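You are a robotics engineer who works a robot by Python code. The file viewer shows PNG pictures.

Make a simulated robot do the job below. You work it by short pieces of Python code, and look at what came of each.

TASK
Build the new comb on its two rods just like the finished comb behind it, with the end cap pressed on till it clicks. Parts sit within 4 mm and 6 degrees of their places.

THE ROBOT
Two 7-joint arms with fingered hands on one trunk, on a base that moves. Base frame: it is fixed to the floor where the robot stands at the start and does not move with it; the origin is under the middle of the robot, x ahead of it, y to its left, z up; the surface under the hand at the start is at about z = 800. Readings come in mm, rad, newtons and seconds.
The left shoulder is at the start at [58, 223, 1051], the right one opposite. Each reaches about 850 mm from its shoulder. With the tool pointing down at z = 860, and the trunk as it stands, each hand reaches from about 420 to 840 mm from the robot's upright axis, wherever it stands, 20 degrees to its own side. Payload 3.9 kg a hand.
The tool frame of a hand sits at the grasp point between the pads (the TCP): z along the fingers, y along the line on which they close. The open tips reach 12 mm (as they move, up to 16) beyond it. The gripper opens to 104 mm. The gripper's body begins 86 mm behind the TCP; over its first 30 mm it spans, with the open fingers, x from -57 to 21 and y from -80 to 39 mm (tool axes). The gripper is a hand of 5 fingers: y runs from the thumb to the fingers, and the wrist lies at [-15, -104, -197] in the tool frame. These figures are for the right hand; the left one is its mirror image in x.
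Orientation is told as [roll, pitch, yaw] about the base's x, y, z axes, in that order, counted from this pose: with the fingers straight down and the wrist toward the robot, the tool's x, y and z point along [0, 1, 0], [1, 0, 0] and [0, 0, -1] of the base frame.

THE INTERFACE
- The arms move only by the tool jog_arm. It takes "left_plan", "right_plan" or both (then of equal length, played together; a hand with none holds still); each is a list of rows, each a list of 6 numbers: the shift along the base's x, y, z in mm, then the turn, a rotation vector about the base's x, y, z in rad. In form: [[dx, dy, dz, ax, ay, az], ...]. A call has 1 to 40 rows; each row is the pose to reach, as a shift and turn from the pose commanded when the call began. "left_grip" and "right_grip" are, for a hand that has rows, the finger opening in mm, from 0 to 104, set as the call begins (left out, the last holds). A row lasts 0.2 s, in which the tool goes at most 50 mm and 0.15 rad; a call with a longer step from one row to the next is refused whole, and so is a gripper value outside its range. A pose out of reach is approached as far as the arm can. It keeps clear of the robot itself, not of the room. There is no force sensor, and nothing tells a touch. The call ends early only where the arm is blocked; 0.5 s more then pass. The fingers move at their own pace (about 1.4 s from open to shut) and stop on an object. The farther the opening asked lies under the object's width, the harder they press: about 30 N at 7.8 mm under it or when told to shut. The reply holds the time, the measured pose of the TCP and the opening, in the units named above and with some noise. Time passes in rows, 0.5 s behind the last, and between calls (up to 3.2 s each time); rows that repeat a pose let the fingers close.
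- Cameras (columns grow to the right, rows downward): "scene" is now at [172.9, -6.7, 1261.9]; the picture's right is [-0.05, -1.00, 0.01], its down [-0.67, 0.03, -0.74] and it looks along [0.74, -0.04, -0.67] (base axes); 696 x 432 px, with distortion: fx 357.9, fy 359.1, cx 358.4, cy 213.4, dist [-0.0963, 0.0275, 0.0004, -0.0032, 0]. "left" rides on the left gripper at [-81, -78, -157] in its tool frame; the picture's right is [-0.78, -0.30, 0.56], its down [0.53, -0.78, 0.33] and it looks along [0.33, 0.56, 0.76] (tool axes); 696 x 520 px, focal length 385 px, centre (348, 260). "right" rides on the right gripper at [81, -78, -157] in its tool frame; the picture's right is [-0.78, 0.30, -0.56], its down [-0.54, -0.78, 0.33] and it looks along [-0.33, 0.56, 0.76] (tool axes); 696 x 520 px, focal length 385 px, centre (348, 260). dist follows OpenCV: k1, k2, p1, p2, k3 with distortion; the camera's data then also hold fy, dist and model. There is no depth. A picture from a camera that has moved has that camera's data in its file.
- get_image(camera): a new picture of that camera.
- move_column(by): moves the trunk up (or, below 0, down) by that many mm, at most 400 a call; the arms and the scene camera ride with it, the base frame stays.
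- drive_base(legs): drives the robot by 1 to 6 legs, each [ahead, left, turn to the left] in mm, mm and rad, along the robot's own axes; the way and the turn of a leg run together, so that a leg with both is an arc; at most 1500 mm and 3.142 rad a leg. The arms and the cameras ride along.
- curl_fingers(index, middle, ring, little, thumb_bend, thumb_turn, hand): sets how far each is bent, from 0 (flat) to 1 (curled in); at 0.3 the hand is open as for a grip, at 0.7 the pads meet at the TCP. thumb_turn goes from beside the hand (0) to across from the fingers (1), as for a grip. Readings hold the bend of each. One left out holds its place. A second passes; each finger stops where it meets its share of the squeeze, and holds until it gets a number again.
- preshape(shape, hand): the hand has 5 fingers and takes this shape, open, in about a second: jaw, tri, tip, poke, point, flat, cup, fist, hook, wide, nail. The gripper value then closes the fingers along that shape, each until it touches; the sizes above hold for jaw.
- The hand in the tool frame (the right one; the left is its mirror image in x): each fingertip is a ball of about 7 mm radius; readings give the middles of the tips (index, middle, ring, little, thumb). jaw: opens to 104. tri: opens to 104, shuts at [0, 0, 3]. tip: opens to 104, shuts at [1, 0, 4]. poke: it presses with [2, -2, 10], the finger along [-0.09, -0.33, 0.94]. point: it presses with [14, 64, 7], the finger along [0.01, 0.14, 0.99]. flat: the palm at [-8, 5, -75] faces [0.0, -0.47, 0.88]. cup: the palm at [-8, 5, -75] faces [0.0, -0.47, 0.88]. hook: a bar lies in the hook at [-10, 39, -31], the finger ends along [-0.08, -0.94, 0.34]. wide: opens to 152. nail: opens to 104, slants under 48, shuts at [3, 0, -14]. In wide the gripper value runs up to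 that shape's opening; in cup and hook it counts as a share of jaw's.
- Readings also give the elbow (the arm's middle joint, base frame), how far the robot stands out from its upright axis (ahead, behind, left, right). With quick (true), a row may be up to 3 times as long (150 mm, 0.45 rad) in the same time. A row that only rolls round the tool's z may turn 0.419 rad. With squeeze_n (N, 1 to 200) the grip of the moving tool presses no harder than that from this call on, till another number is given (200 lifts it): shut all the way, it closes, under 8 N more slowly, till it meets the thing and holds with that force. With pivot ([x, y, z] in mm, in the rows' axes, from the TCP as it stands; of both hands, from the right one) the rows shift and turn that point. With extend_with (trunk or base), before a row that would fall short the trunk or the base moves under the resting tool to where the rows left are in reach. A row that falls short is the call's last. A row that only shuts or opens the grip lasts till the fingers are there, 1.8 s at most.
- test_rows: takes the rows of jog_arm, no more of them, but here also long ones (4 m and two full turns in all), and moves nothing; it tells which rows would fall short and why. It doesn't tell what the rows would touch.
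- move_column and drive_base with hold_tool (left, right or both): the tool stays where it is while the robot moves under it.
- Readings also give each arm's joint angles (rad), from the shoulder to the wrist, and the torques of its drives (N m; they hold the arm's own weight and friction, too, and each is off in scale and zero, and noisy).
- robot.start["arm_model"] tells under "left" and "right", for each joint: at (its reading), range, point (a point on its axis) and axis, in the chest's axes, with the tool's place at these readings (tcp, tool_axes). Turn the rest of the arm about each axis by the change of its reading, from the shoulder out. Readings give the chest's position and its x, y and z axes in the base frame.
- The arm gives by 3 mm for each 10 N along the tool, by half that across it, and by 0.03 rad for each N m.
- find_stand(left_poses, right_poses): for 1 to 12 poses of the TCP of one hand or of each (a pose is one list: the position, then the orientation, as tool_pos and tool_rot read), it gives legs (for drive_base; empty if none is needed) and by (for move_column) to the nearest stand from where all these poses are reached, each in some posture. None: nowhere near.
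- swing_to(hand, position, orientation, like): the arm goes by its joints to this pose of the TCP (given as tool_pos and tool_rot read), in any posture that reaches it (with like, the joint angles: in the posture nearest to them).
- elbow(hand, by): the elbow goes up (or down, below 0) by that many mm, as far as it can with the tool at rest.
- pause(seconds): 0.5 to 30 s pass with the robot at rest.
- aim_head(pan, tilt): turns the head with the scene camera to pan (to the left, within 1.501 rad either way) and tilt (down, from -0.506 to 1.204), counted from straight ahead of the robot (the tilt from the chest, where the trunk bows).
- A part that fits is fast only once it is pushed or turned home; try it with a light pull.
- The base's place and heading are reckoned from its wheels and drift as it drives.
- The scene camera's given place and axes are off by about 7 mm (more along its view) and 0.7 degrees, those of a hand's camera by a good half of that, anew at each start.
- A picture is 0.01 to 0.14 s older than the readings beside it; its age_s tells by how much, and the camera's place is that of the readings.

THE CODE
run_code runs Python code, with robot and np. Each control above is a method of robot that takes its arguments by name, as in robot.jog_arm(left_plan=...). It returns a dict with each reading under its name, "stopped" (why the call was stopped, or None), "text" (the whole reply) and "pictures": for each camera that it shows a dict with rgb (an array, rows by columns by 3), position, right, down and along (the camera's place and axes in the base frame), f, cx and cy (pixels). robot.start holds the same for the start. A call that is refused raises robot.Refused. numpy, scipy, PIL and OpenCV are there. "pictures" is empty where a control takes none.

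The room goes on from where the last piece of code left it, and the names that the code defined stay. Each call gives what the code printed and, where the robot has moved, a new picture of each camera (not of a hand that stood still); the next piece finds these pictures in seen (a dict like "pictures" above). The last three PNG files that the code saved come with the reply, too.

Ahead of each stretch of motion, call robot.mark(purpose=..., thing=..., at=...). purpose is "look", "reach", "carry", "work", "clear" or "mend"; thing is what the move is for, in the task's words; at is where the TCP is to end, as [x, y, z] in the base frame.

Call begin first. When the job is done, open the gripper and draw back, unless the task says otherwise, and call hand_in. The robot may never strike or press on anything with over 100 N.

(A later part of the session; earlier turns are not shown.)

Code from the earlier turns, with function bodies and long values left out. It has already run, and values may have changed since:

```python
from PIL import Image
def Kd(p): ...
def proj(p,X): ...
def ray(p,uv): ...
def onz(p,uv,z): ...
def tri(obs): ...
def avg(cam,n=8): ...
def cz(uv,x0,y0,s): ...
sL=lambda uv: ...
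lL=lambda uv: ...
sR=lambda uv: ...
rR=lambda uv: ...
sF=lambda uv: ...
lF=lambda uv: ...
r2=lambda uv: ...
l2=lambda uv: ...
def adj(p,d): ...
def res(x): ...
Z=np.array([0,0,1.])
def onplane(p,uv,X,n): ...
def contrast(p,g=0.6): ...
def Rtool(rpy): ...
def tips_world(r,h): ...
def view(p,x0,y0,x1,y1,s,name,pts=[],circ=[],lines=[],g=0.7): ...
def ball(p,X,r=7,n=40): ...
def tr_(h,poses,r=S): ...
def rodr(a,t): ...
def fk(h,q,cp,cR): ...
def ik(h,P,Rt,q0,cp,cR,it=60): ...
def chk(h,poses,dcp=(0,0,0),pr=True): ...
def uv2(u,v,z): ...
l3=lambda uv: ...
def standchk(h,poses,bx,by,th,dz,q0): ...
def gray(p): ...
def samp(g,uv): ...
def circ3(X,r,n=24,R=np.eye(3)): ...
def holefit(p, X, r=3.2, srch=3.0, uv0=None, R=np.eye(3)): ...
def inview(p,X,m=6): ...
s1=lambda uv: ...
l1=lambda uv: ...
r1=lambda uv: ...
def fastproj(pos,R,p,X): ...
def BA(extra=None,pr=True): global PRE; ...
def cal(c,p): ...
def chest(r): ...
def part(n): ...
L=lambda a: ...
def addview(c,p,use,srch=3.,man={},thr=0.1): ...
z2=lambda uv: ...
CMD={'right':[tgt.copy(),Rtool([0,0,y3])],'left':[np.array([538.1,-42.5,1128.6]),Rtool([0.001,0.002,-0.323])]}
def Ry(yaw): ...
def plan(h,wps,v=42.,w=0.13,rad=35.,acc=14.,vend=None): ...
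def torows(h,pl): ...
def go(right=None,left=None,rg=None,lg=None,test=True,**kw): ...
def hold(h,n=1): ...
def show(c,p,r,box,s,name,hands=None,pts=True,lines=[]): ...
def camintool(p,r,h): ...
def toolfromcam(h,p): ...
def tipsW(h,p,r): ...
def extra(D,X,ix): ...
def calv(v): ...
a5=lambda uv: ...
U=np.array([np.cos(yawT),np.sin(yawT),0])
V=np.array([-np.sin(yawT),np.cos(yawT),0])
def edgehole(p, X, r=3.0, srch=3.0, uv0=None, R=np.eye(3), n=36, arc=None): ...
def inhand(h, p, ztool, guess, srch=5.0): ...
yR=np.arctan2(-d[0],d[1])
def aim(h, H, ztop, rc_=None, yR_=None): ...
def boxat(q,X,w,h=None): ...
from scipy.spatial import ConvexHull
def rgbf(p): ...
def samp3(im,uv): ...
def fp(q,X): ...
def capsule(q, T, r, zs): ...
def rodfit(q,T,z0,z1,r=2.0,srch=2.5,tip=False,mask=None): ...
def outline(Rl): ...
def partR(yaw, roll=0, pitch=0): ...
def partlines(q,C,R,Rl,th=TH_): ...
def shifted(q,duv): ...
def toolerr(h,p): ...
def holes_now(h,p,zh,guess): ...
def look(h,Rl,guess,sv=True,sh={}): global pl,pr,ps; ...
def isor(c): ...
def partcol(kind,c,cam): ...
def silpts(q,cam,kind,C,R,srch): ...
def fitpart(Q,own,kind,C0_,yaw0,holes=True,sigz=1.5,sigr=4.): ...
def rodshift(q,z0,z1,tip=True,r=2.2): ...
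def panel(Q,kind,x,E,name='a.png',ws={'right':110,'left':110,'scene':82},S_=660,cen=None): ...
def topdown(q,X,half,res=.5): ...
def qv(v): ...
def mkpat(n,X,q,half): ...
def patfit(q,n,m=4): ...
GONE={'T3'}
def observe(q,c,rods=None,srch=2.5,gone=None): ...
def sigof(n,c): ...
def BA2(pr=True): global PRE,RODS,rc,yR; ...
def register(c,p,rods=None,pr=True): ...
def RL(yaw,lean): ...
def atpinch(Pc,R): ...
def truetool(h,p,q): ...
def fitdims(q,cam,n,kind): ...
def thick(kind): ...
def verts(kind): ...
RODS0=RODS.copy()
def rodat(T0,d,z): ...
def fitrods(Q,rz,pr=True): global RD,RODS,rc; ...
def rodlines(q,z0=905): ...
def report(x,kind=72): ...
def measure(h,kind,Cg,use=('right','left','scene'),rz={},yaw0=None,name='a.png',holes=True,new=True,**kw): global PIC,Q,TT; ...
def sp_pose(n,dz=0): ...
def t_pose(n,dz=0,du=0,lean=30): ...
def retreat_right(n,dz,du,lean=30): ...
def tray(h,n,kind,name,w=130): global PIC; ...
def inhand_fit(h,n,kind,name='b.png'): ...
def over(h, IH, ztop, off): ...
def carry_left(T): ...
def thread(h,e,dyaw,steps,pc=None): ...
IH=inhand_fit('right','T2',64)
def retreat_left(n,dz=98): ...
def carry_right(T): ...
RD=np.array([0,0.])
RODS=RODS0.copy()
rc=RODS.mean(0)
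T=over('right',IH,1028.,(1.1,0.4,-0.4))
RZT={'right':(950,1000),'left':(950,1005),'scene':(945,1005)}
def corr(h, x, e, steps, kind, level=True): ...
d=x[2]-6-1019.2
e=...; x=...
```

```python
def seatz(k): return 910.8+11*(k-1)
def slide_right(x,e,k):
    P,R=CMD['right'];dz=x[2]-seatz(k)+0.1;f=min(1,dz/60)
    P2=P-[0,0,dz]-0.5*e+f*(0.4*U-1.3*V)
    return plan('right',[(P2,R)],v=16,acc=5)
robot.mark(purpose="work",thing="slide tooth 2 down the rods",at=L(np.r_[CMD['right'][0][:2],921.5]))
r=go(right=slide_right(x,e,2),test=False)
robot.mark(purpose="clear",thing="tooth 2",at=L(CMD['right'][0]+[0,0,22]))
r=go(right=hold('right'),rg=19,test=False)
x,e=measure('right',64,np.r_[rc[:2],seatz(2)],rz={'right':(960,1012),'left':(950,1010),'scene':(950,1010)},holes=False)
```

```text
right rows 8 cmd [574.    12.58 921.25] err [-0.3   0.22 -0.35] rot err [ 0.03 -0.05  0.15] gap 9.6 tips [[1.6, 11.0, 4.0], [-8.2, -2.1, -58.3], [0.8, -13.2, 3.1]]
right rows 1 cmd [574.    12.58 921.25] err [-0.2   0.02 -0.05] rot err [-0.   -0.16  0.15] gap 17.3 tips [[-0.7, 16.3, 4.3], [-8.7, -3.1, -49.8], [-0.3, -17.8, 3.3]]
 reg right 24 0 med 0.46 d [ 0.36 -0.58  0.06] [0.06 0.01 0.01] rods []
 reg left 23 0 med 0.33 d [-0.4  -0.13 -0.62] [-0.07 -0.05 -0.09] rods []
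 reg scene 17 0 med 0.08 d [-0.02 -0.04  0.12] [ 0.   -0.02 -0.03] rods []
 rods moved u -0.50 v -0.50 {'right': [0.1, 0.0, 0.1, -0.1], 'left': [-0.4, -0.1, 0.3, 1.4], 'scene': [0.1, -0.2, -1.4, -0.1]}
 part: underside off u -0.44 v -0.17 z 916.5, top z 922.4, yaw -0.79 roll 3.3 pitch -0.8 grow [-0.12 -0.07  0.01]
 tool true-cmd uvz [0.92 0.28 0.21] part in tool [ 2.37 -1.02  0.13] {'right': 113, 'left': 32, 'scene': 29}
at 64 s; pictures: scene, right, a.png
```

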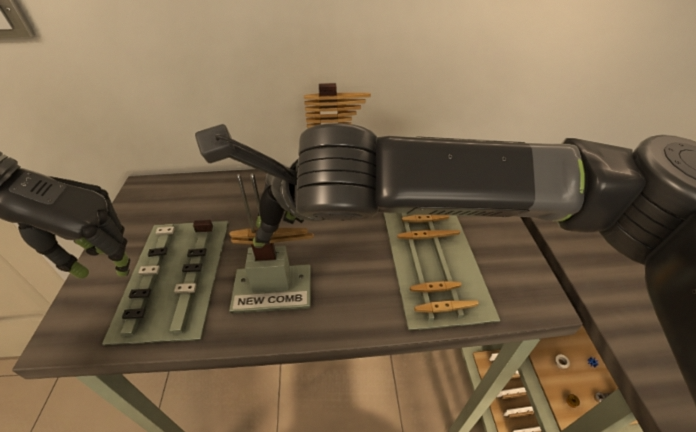

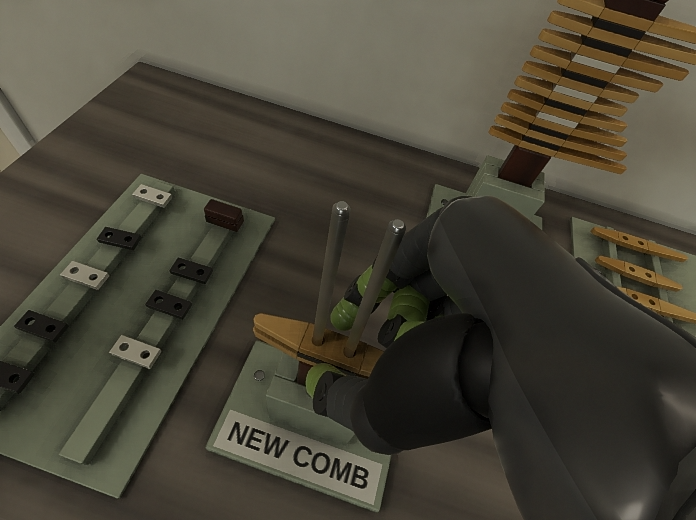

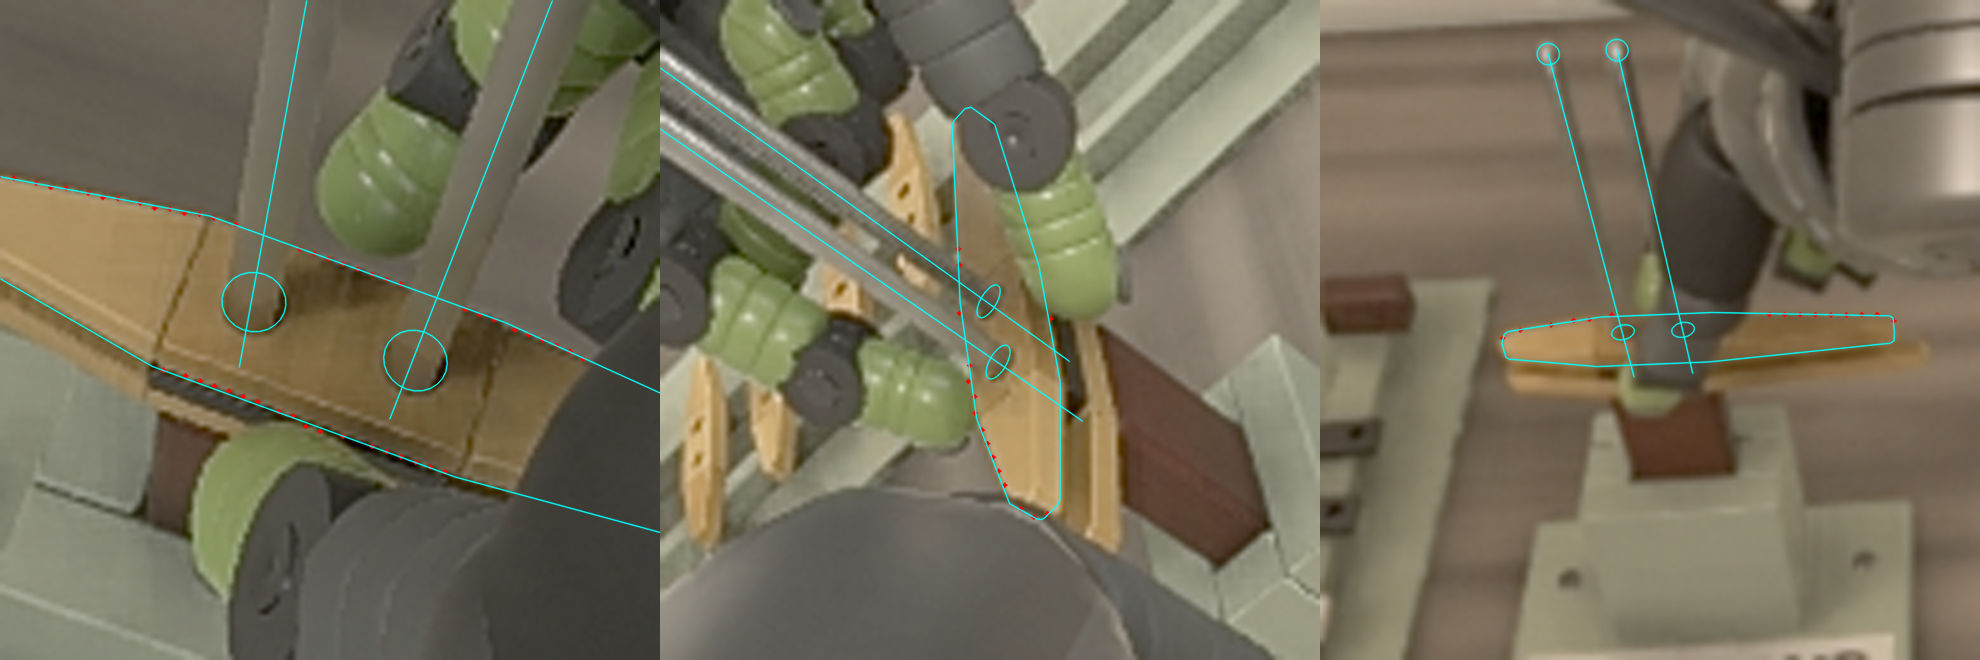

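```python
OFF={'rt':np.array([1.0,0.1,-0.4]),'lt':np.array([0.2,-1.0,-0.5]),'rr':np.array([1.5,-0.55,-0.3]),'lr':np.array([0.3,-1.3,-1.2])}
def W3(o): return o[0]*U+o[1]*V+o[2]*Z
def to_tooth(n,du=0.):
    P,R=CMD['right'];T=t_pose(n,0,du);T=(T[0]-W3(OFF['rt']),T[1]);z=max(P[2]+22,900)
    if P[2]>960: w=[(np.r_[(P-25*V)[:2],z],R),(np.r_[(P-100*V)[:2],z-5],R)]
    else: w=[(np.r_[(P-22*V)[:2],z],R),(np.r_[(P-110*V)[:2],z+4],R)]
    a=plan('right',w+[(T[0]+[0,0,48],T[1]),(T[0]+[0,0,9],T[1])],rad=[14,50,24])
    return a+[(T[0]+[0,0,4],T[1]),T]
def to_spacer(n):
    T=sp_pose(n);T=(T[0]-W3(OFF['lt']),T[1]);return plan('left',[(T[0]+[0,0,25],T[1]),T],v=16,acc=4)
def reach_both(sp,to,kind,du=0.):
    robot.mark(purpose="reach",thing=f"next spacer ({'dark' if sp[0]=='B' else 'white'}) and next tooth",at=L(sp_pose(sp)[0]))
    r=go(right=to_tooth(to,du),left=to_spacer(sp))
    etl,i1,ql=tray('left',sp,sp[0],None);etr,i2,qr=tray('right',to,kind,None);Image.fromarray(np.hstack([i1,i2])).save('c.png')
    return etl,etr
def spacer_up(sp,k):
    global RD,RODS,rc
    r=go(left=hold('left'),lg=0,squeeze_n=8,test=False);GONE.add(sp)
    assert 23<r['left_finger_gap']<30
    IH=inhand_fit('left',sp,sp[0],None);assert np.abs(IH[0]-[0,0,.7]).max()<3.5
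    T=over('left',IH,1026.,OFF['lr'])
    robot.mark(purpose="carry",thing=f"spacer {k} ({'dark' if sp[0]=='B' else 'white'})",at=L(T[0]-[0,0,19]))
    r=go(left=carry_left(T))
    z0=seatz(k)+12
    x,e=measure('left',sp[0],np.r_[rc[:2],1026],use=('left','scene'),rz={'left':(z0,1000),'scene':(z0,1005)} if z0<985 else {})
    return x,e,IH
etl,etr=reach_both('B3','T0',56)
```

```text
right rows 13 cmd [ 429.84 -206.95  821.85] err [ 0.96 -0.35  0.45] rot err [ 0.1  -0.15 -0.08] gap 17.3 tips [[-0.7, 16.3, 4.3], [-10.1, -2.5, -47.2], [-0.3, -17.8, 3.3]]
left rows 13 cmd [581.94 219.41 822.4 ] err [-2.14 -3.61  0.4 ] rot err [-0.43 -0.05 -0.24] gap 36.9 tips [[-0.8, 25.9, 5.0], [9.3, -3.8, -47.3], [0.4, -27.0, 2.9]]
 reg left 22 0 med 0.49 d [ 0.02 -0.14 -0.74] [-0.04 -0.03 -0.06] rods []
  left tool true-cmd uvz [-0.05 -2.51  0.52] part mid in tool [ 0.14 -1.99  4.21]
 reg right 19 0 med 0.24 d [-0.78  0.21 -0.  ] [0.13 0.05 0.05] rods []
  right tool true-cmd uvz [ 1.52  1.02 -0.16] part mid in tool [-0.63 -0.93  3.04]
at 68 s; pictures: scene, right, left, c.png
```

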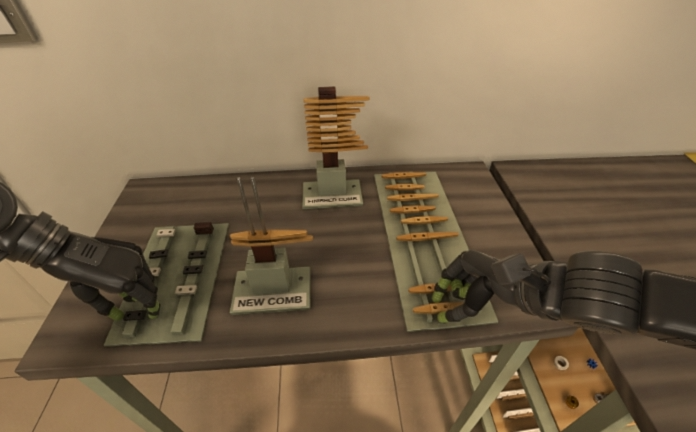

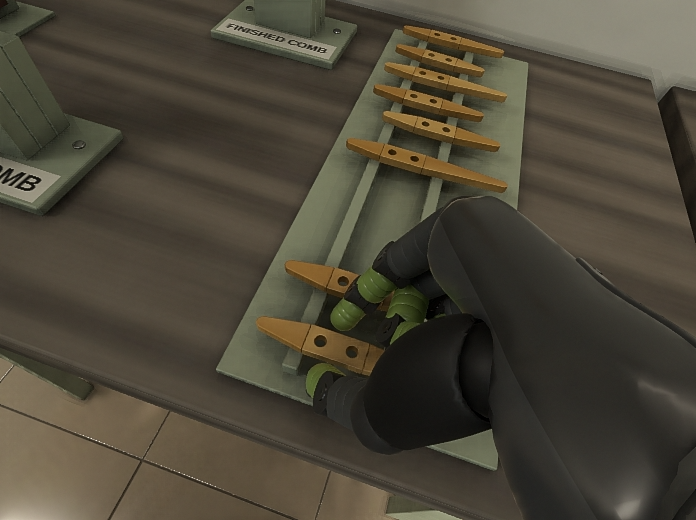

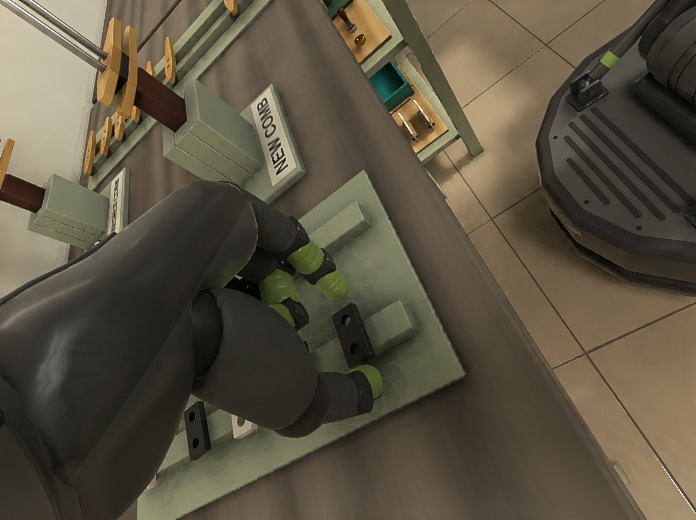

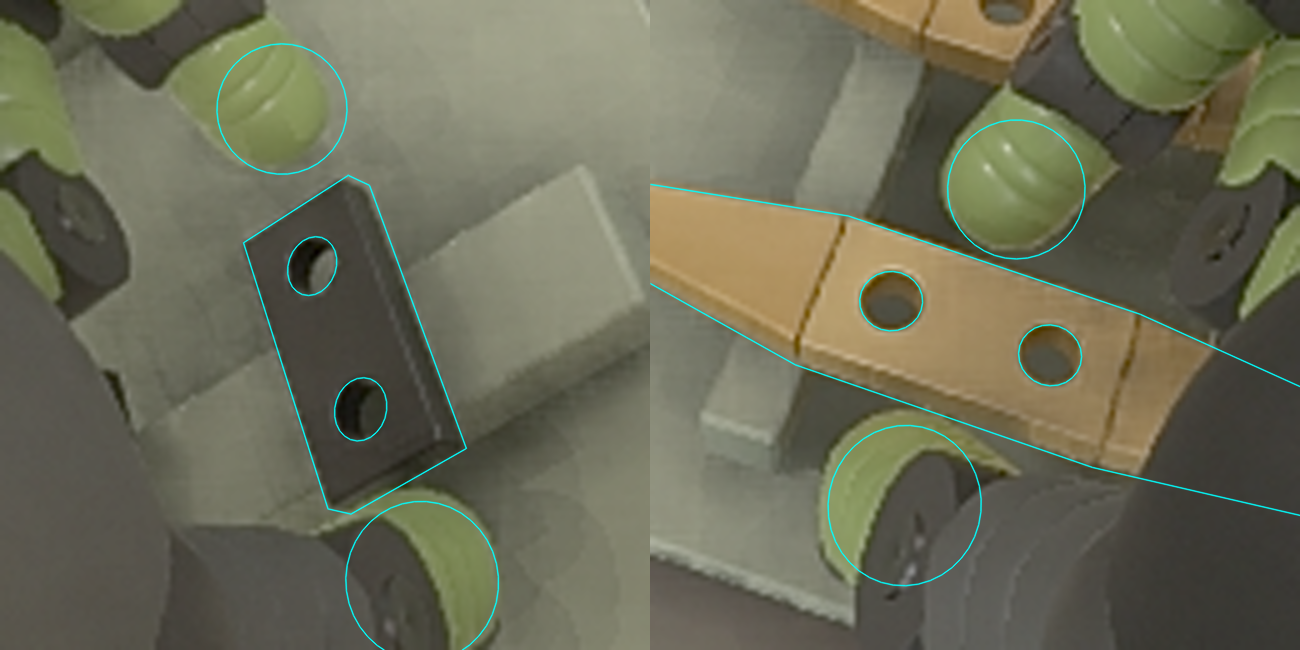

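```python
OFF['lt']=np.array([0.1,-1.8,0.0])
x,e,IH=spacer_up('B3',2)
```

```text
left rows 1 cmd [581.94 219.41 822.4 ] err [-2.14 -3.31  0.3 ] rot err [-0.43 -0.05 -0.24] gap 27.3 tips [[-0.5, 20.4, 3.4], [8.3, -2.9, -58.9], [0.3, -20.1, 2.5]]
 reg left 19 0 med 0.40 d [ 0.13 -0.41 -0.81] [-0.08 -0.05 -0.08] rods []
 in hand [0.2  1.18 1.65] moved [-0.2  -2.86 -0.  ] yaw 0.07 roll,pitch [-3.98 -0.49]
left rows 11 cmd [ 574.67   17.53 1028.84] err [-1.67 -0.53 -1.84] rot err [-0.34 -0.01 -0.04] gap 27.3 tips [[-0.5, 20.4, 3.4], [7.2, -1.7, -59.5], [0.3, -20.1, 2.5]]
 reg left 11 0 med 0.30 d [-0.04 -0.34 -0.66] [ 0.15 -0.03 -0.12] rods []
 reg scene 29 0 med 0.30 d [-0.01 -0.12 -0.  ] [-0.01 -0.01 -0.02] rods []
 rods moved u -0.21 v -0.28 {'left': [0.0, 0.2, -0.3, -0.0], 'scene': [-0.0, -0.1, 0.1, -0.0]}
 part: underside off u -1.93 v 1.85 z 1021.8, top z 1026.8, yaw 0.58 roll 1.3 pitch -0.3 grow [-0.18  0.  ]
 tool true-cmd uvz [-0.64 -0.3  -2.36] part in tool [-0.39  0.15 -0.32] {'left': 66, 'scene': 29}
at 73 s; pictures: scene, left, a.png
```

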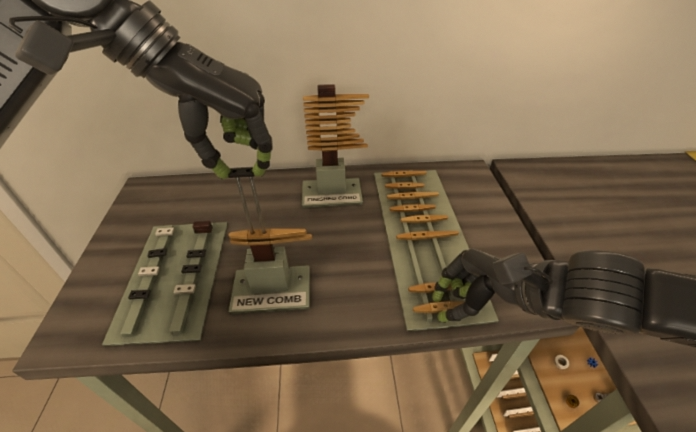

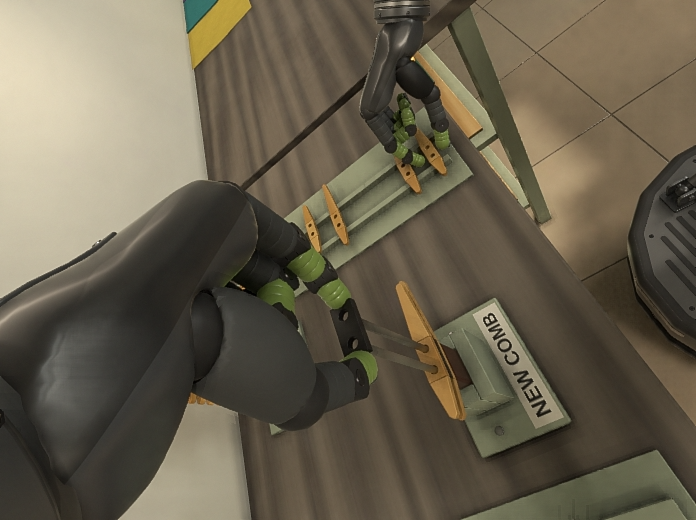

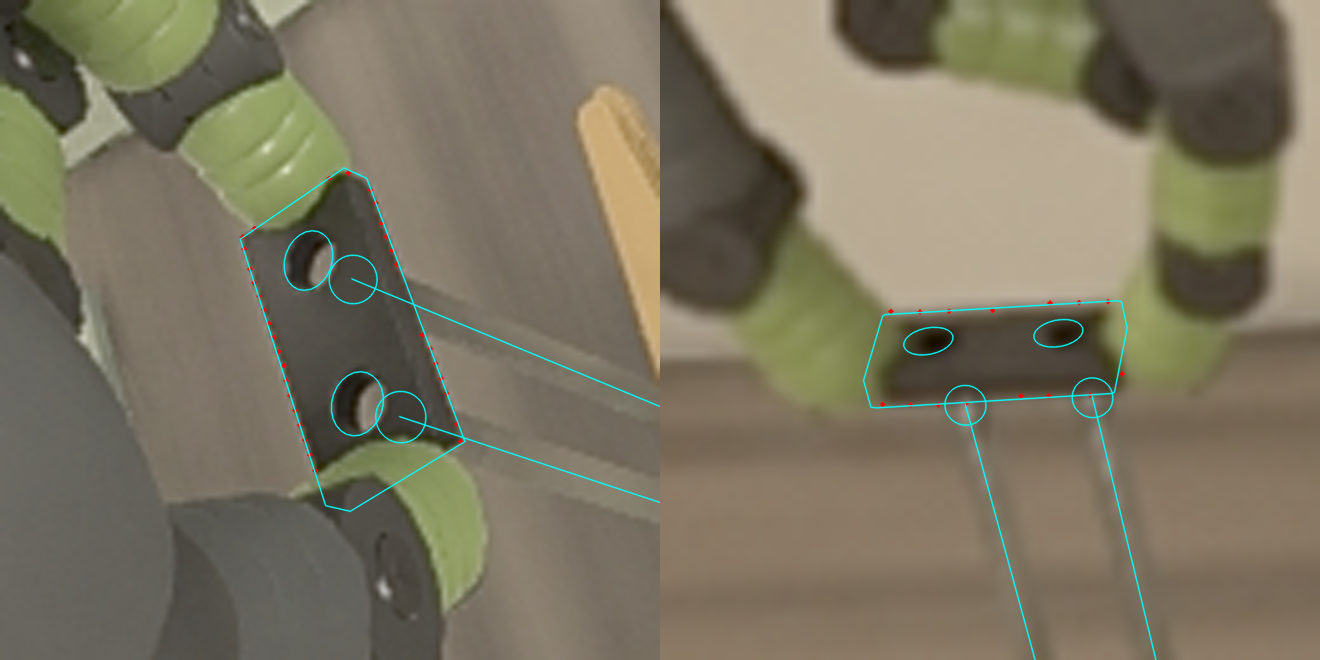

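```python
def stage2(h,kind,x,e,k,gain=1.,name='a.png'):
    d=max(x[2]-thick(kind)-1019.4,0)
    go(**{h:corr(h,x,e*gain,(d*.4,d*.85,d),kind)},test=False)
    z0=seatz(k)+(12 if h=='left' else 6)
    rz={'left':(max(z0,935),1000 if h=='left' else 1008),'scene':(z0,1005)} if z0<985 else {}
    return measure(h,kind,np.r_[rc[:2],1019.4+thick(kind)],use=('left','scene') if h=='left' else ('right','left','scene'),rz=rz,name=name)
x,e=stage2('left','B',x,e,2,0.85)
```

```text
left rows 3 cmd [ 575.74   15.6  1026.45] err [-1.04 -0.3  -1.45] rot err [-0.14 -0.15 -0.19] gap 27.3 tips [[-0.5, 20.4, 3.4], [7.2, -1.7, -59.5], [0.3, -20.1, 2.5]]
 reg left 12 0 med 0.38 d [-0.31  0.18 -0.14] [ 0.03 -0.01 -0.04] rods []
 reg scene 29 0 med 0.33 d [-0.01 -0.1   0.  ] [-0.01 -0.01 -0.02] rods []
 rods moved u -0.34 v -0.43 {'left': [-0.1, 0.1, -0.4, 0.1], 'scene': [-0.0, -0.0, 0.4, -0.1]}
 part: underside off u -0.14 v -0.10 z 1019.8, top z 1024.8, yaw -0.18 roll -4.2 pitch -0.7 grow [-0.36 -0.12]
 tool true-cmd uvz [-0.87 -0.95 -1.71] part in tool [-0.54  0.09 -0.1 ] {'left': 65, 'scene': 22}
at 74 s; pictures: scene, a.png
```

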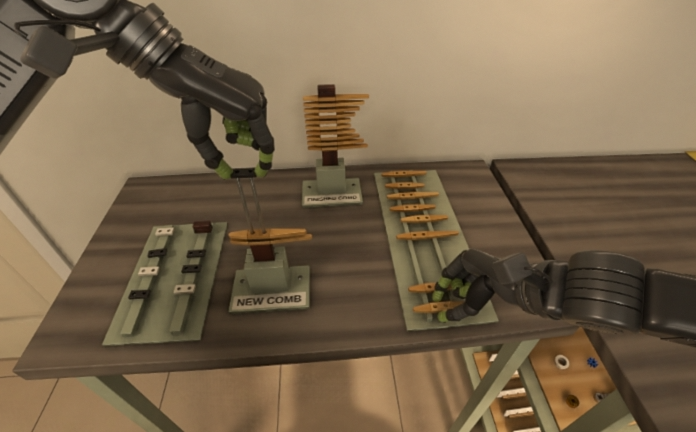

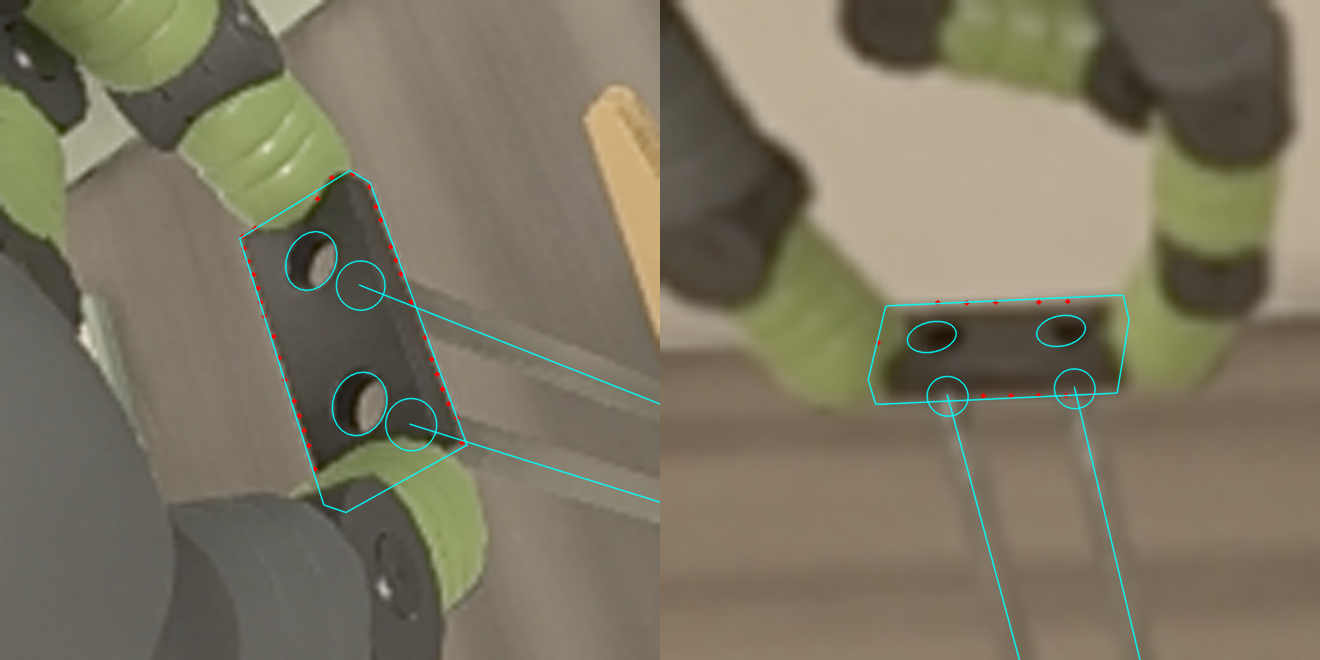

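```python
def spacer_thread(sp,x,e,k,deep=17):
    xx=x.copy();xx[4:6]=0
    st=[s for s in (0.5,2,4,6.5,10,14) if s<deep-1]+[deep]
    go(left=corr('left',xx,e*0.7,st,sp[0]),test=False)
    zt=x[2]-deep;z0=seatz(k)+12
    x2,e2=measure('left',sp[0],np.r_[rc[:2],zt],use=('left','scene'),rz={'left':(z0,985),'scene':(z0,995)} if z0<970 else {},holes=False,name='b.png',sigr=2)
    ok=abs(x2[2]-zt)<2.2 and np.linalg.norm(e2)<1.3 and np.abs(np.degrees(x2[4:6])).max()<8
    print('threaded',ok);return ok
ok=spacer_thread('B3',x,e,2)
```

```text
left rows 7 cmd [ 575.85   15.65 1009.45] err [-0.95 -0.65 -0.65] rot err [-0.14 -0.15 -0.37] gap 27.3 tips [[-0.5, 20.4, 3.4], [7.2, -1.7, -59.5], [0.3, -20.1, 2.5]]
 reg left 12 0 med 0.42 d [ 0.26  0.15 -0.37] [-0.05 -0.   -0.09] rods []
 reg scene 29 0 med 0.36 d [-0.07 -0.03  0.02] [ 0.   -0.   -0.01] rods []
 rods moved u -0.15 v -0.26 {'left': [0.1, 0.0, -0.2, 0.1], 'scene': [0.0, -0.1, 0.2, -0.1]}
 part: underside off u 0.24 v 0.32 z 1002.9, top z 1007.9, yaw 0.12 roll 0.7 pitch -1.2 grow [-0.12 -0.04]
 tool true-cmd uvz [-0.53 -0.01 -1.03] part in tool [0.03 0.52 0.51] {'left': 59, 'scene': 23}
threaded True
at 75 s; pictures: scene, left, b.png
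```

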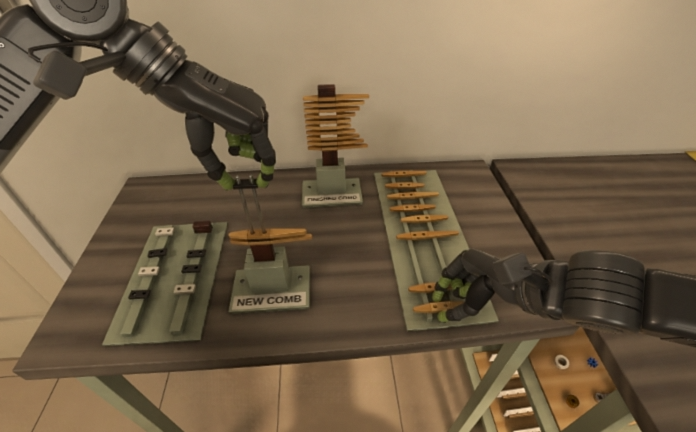

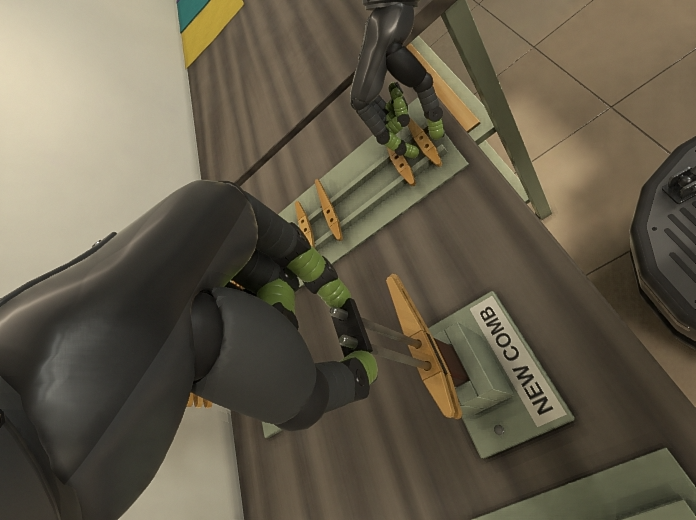

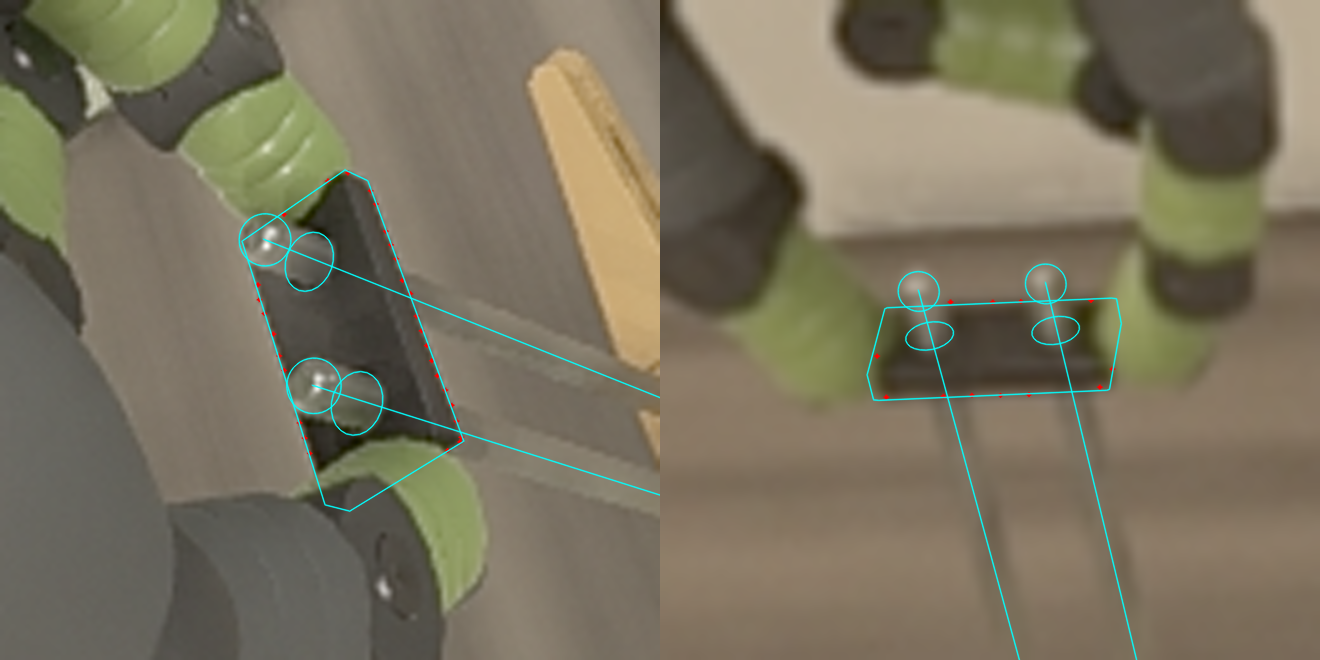

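```python
OFF['lr']=np.array([-0.9,0.1,0.0])
def tooth_up(to,kind,k,nextsp):
    global RD,RODS,rc
    robot.mark(purpose="clear",thing=f"spacer {k-1}: let it slide down; pinch tooth {k}",at=L(CMD['left'][0]+[0,0,35]))
    r=go(left=hold('left'),lg=38,right=hold('right'),rg=0,squeeze_n=8,test=False);GONE.add(to)
    if not 8<r['right_finger_gap']<14: raise RuntimeError('grip?')
    IH=inhand_fit('right',to,kind,None);assert np.abs(IH[0]-[1.5,-.5,.5]).max()<3.5
    p=avg('scene',2);q=register('scene',p,pr=False);p2=avg('left',1);q2=register('left',p2,pr=False);C=np.r_[rc[:2],seatz(k-1)+5]
    ims=[]
    for qq,w,s in ((q,100,6),(q2,150,4)):
        uv=fp(qq,C+verts('B')@partR(yR).T);hv=ConvexHull(uv).vertices;ims.append(view(qq,*boxat(qq,C+[0,0,25],w),s,None,lines=[uv[np.r_[hv,hv[0]]]]))
    Image.fromarray(np.hstack(ims)).save('c.png')
    RD=-0.2*U[:2]-0.3*V[:2];RODS=np.array([rodat(T,RD,T[2]) for T in RODS0]);rc=RODS.mean(0)
    T=over('right',IH,1028.,OFF['rr']+[0.1,0.3,0])
    robot.mark(purpose="carry",thing=f"tooth {k}",at=L(np.r_[T[0][:2],seatz(k)]))
    r=go(right=carry_right(T),left=retreat_left(nextsp))
    z0=seatz(k)+6
    return measure('right',kind,np.r_[rc[:2],1028],rz={'left':(max(z0,935),1008),'scene':(z0,1005)} if z0<985 else {})
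x,e=tooth_up('T0',56,3,'W3')
```

```text
right rows 1 cmd [ 429.84 -206.95  821.85] err [ 0.66 -0.65  0.35] rot err [ 0.1  -0.15 -0.08] gap 9.8 tips [[0.8, 10.6, 3.1], [-7.7, -2.2, -55.0], [-0.5, -13.1, 2.3]]
left rows 1 cmd [ 575.85   15.65 1009.45] err [-1.05 -0.85 -0.35] rot err [-0.14 -0.15 -0.37] gap 36.8 tips [[-0.3, 25.4, 4.2], [8.0, -3.8, -49.0], [-0.3, -26.5, 3.2]]
 reg right 17 0 med 0.23 d [-0.61  0.03  0.31] [0.14 0.02 0.03] rods []
 in hand [ 1.36 -0.85  0.47] moved [ 0.18 -0.02 -0.02] yaw 3.42 roll,pitch [-0.56 -1.77]
right rows 12 cmd [ 573.65   14.18 1028.03] err [ 1.15 -0.58  0.97] rot err [-0.2  -0.17 -0.09] gap 9.8 tips [[0.8, 10.6, 3.1], [-8.5, -1.3, -58.9], [-0.5, -13.1, 2.3]]
left rows 12 cmd [602.05 143.68 919.91] err [-1.65 -1.78 -0.81] rot err [-0.38  0.12 -0.39] gap 37.4 tips [[-0.3, 25.4, 4.2], [8.0, -3.8, -49.0], [-0.3, -27.1, 2.9]]
 reg right 5 0 med 0.12 d [-0.11  0.28  2.13] [-0.02  0.04  0.02] rods []
 reg left 19 0 med 0.41 d [ 1.09 -0.36 -0.58] [-0.06  0.04  0.01] rods []
 reg scene 28 0 med 0.31 d [-0.08 -0.05  0.05] [-0.   -0.   -0.02] rods []
 rods moved u -0.38 v -0.31 {'right': [], 'left': [-0.4, -0.0, 1.9, 2.6], 'scene': [-0.0, 0.1, -0.2, 0.0]}
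 part: underside off u 0.72 v 0.43 z 1023.3, top z 1029.3, yaw -2.23 roll 1.1 pitch -1.5 grow [-0.12 -0.26 -0.04]
 tool true-cmd uvz [2.34 0.03 0.02] part in tool [ 1.83 -0.93 -0.4 ] {'right': 110, 'left': 70, 'scene': 60}
at 81 s; pictures: scene, right, left, c.png, a.png
```

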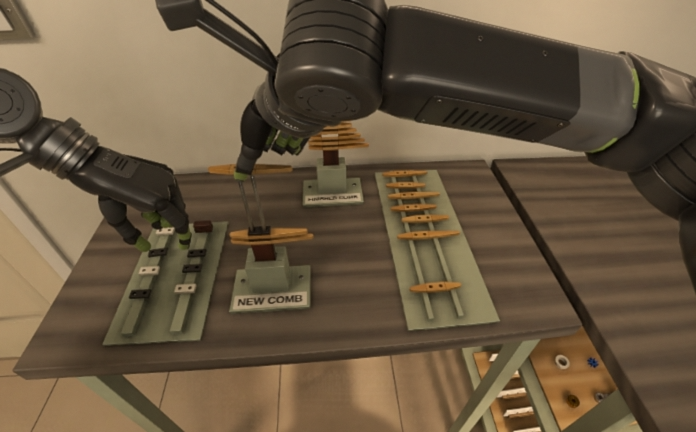

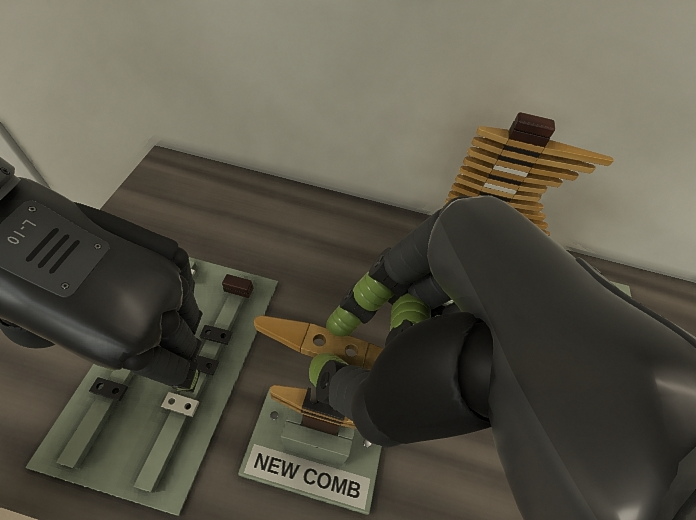

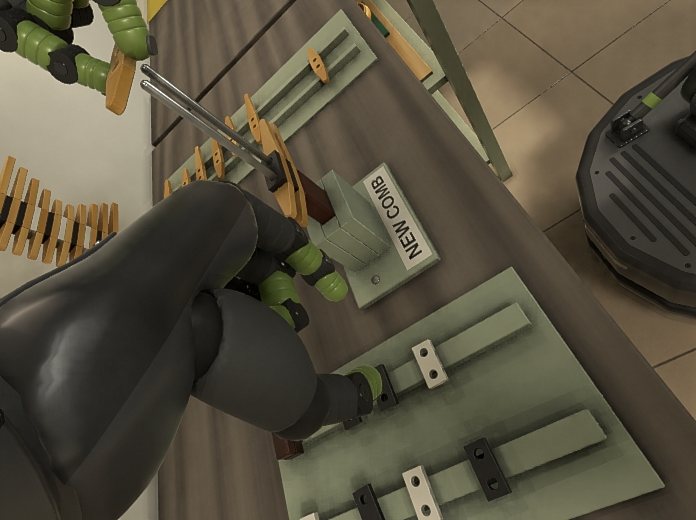

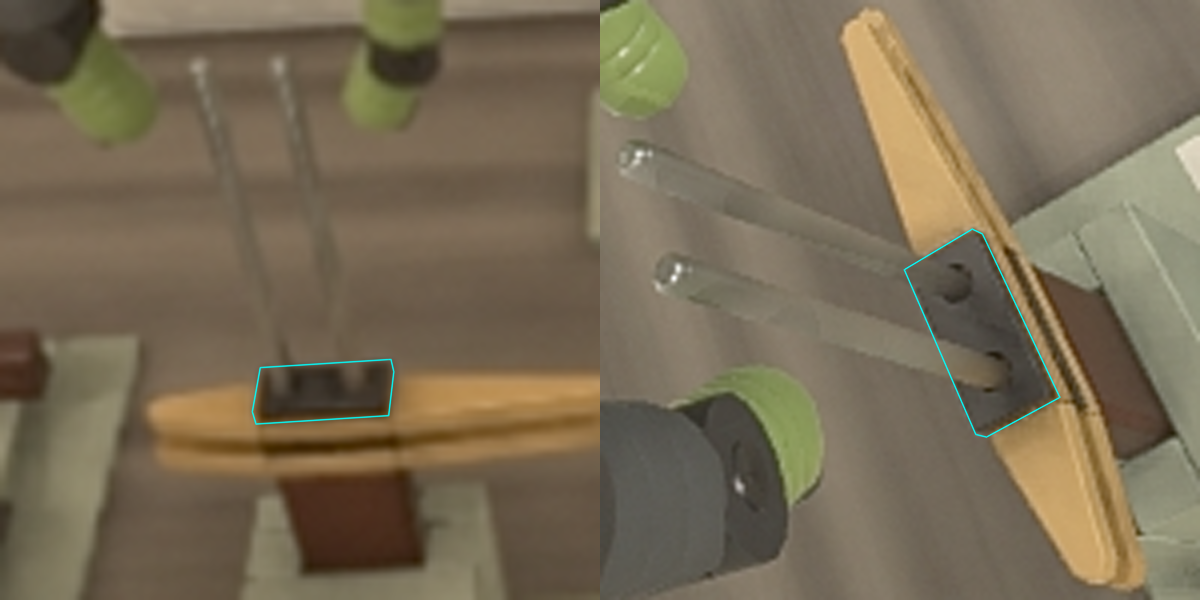

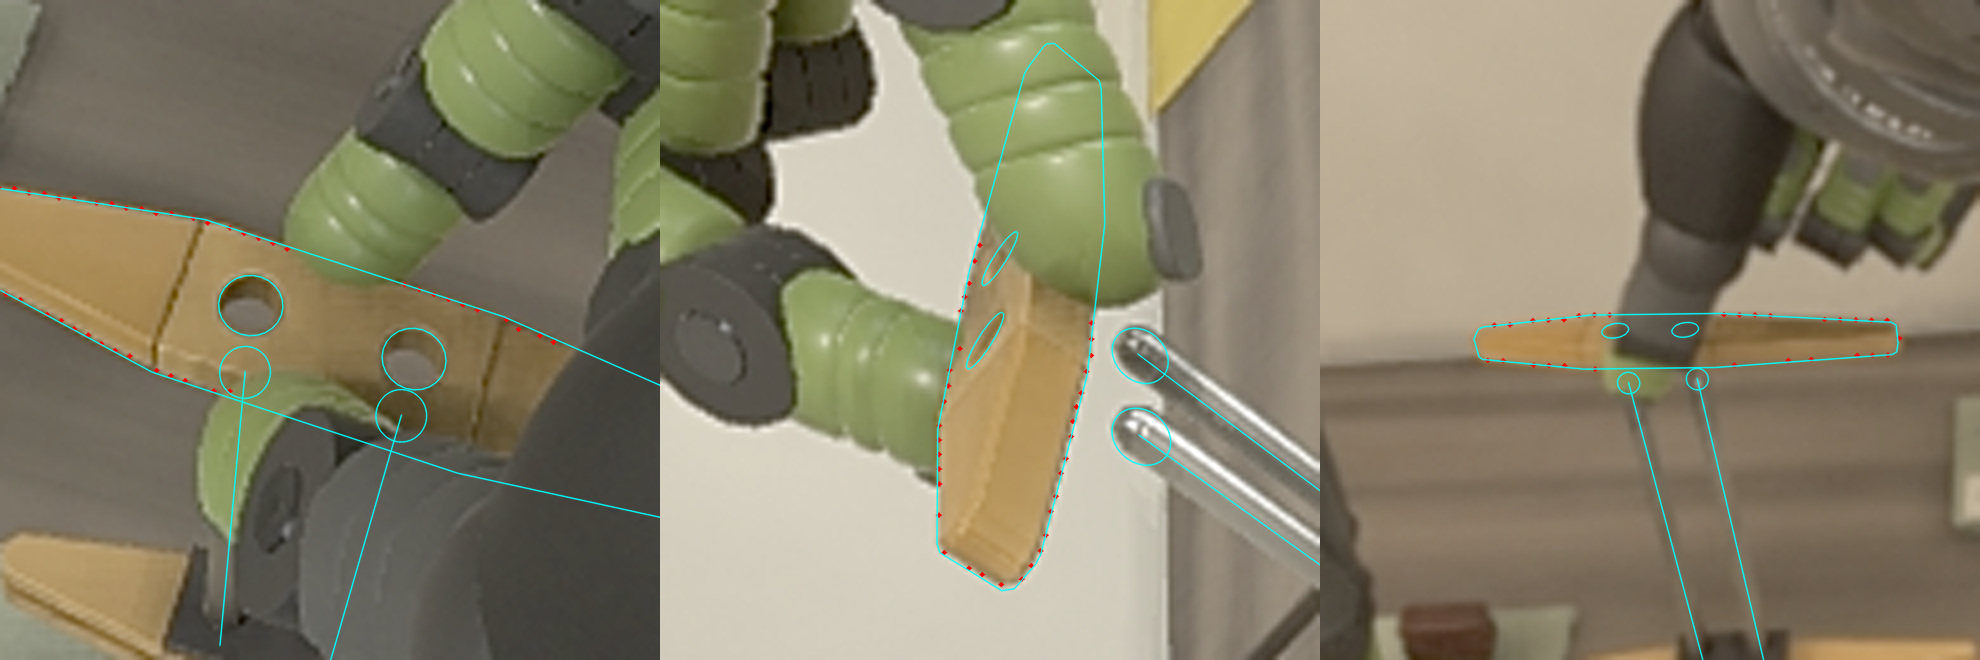

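```python
def tooth_thread(kind,x,e,k,deep=14):
    st=[s for s in (0.3,1.5,3,5,8,11) if s<deep-1]+[deep]
    go(right=corr('right',x,e*0.7,st,kind),test=False)
    zt=x[2]-deep;z0=seatz(k)+6
    x2,e2=measure('right',kind,np.r_[rc[:2],zt],rz={'left':(max(z0,935),995),'scene':(z0,995)} if z0<975 else {},holes=False,name='b.png')
    ok=abs(x2[2]-zt)<2 and np.linalg.norm(e2)<1.3 and np.abs(np.degrees(x2[4:6])).max()<7
    print('threaded',ok);return ok,x2,e2
def tooth_seat(kind,x,e,k):
    robot.mark(purpose="work",thing=f"slide tooth {k} down the rods",at=L(np.r_[CMD['right'][0][:2],seatz(k)]))
    go(right=slide_right(x,e,k),test=False)
    robot.mark(purpose="clear",thing=f"tooth {k}",at=L(CMD['right'][0]+[0,0,22]))
    go(right=hold('right'),rg=19,test=False)
    z0=seatz(k)+12
    return measure('right',kind,np.r_[rc[:2],seatz(k)],rz={'right':(z0+15,1012),'left':(z0,1010),'scene':(z0+15,1010)} if z0<975 else {},holes=False,name='c.png')
x,e=stage2('right',56,x,e-0.5*U,3)
if np.linalg.norm(e)<1.2:
    ok,x,e=tooth_thread(56,x,e,3)
    if ok: x,e=tooth_seat(56,x,e,3)
```

```text
right rows 3 cmd [ 573.35   13.89 1024.16] err [-0.25 -0.69 -0.16] rot err [ 0.13  0.02 -0.09] gap 9.8 tips [[0.8, 10.6, 3.1], [-8.5, -1.3, -58.9], [-0.5, -13.1, 2.3]]
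 reg right 5 0 med 0.15 d [ 0.04 -0.03  2.11] [ 0.1   0.02 -0.12] rods []
 reg left 19 0 med 0.37 d [ 1.12 -0.35 -0.58] [-0.07  0.03  0.01] rods []
 reg scene 28 0 med 0.23 d [-0.09 -0.02  0.1 ] [-0.01 -0.01 -0.01] rods []
 rods moved u -0.50 v -0.37 {'right': [], 'left': [0.0, -0.1, 1.9, 2.8], 'scene': [-0.1, 0.1, -0.1, -0.0]}
 part: underside off u 0.07 v -0.08 z 1018.6, top z 1024.6, yaw 0.11 roll 0.1 pitch -0.4 grow [-0.13 -0.25 -0.  ]
 tool true-cmd uvz [ 1.46 -0.31 -0.04] part in tool [ 1.69 -0.67  0.39] {'right': 112, 'left': 61, 'scene': 67}
right rows 7 cmd [ 573.32   14.   1010.16] err [-0.12  0.2   0.24] rot err [0.05 0.25 0.07] gap 9.8 tips [[0.8, 10.6, 3.1], [-8.5, -1.3, -58.9], [-0.5, -13.1, 2.3]]
 reg right 8 0 med 0.22 d [-0.12 -0.08  0.68] [ 0.18 -0.03 -0.08] rods []
 reg left 20 0 med 0.37 d [ 1.03 -0.34 -0.58] [-0.06  0.04 -0.01] rods []
 reg scene 28 0 med 0.31 d [-0.07 -0.05  0.06] [-0.   -0.   -0.02] rods []
 rods moved u -1.40 v -0.47 {'right': [], 'left': [-0.2, -0.0, 2.5, 3.4], 'scene': [-0.2, 0.2, 0.1, 0.0]}
 part: underside off u -0.09 v 0.55 z 1004.5, top z 1010.5, yaw 0.45 roll 2.2 pitch -0.3 grow [-0.17  0.03  0.02]
 tool true-cmd uvz [ 0.64 -0.02 -0.53] part in tool [ 2.05 -0.55  0.11] {'right': 104, 'left': 60, 'scene': 55}
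threaded True
right rows 7 cmd [573.31  12.36 932.36] err [1.19 0.24 0.54] rot err [0.05 0.25 0.07] gap 9.8 tips [[0.8, 10.6, 3.1], [-8.5, -1.3, -58.9], [-0.5, -13.1, 2.3]]
right rows 1 cmd [573.31  12.36 932.36] err [0.99 0.34 0.34] rot err [0.05 0.25 0.07] gap 18.1 tips [[0.0, 16.9, 3.7], [-8.3, -4.4, -51.5], [-0.4, -16.4, 3.1]]
 reg right 17 0 med 0.58 d [ 0.34 -0.35  0.77] [ 0.12  0.02 -0.05] rods []
 reg left 14 0 med 0.38 d [ 1.24 -0.62 -0.68] [-0.11  0.01  0.  ] rods []
 reg scene 17 0 med 0.33 d [-0.02 -0.04  0.15] [-0.01 -0.01 -0.02] rods []
 rods moved u -0.61 v -0.53 {'right': [0.1, 0.0, 0.0, -0.2], 'left': [-0.2, 0.6, -0.7, 0.1], 'scene': [0.1, 0.1, -0.3, 0.2]}
 part: underside off u 0.08 v 0.57 z 926.5, top z 932.5, yaw 0.12 roll 0.7 pitch 0.2 grow [-0.05 -0.05  0.04]
 tool true-cmd uvz [1.79 1.23 0.74] part in tool [ 1.82 -1.17  1.7 ] {'right': 106, 'left': 39, 'scene': 29}
at 88 s; pictures: scene, right, a.png, b.png, c.png
```

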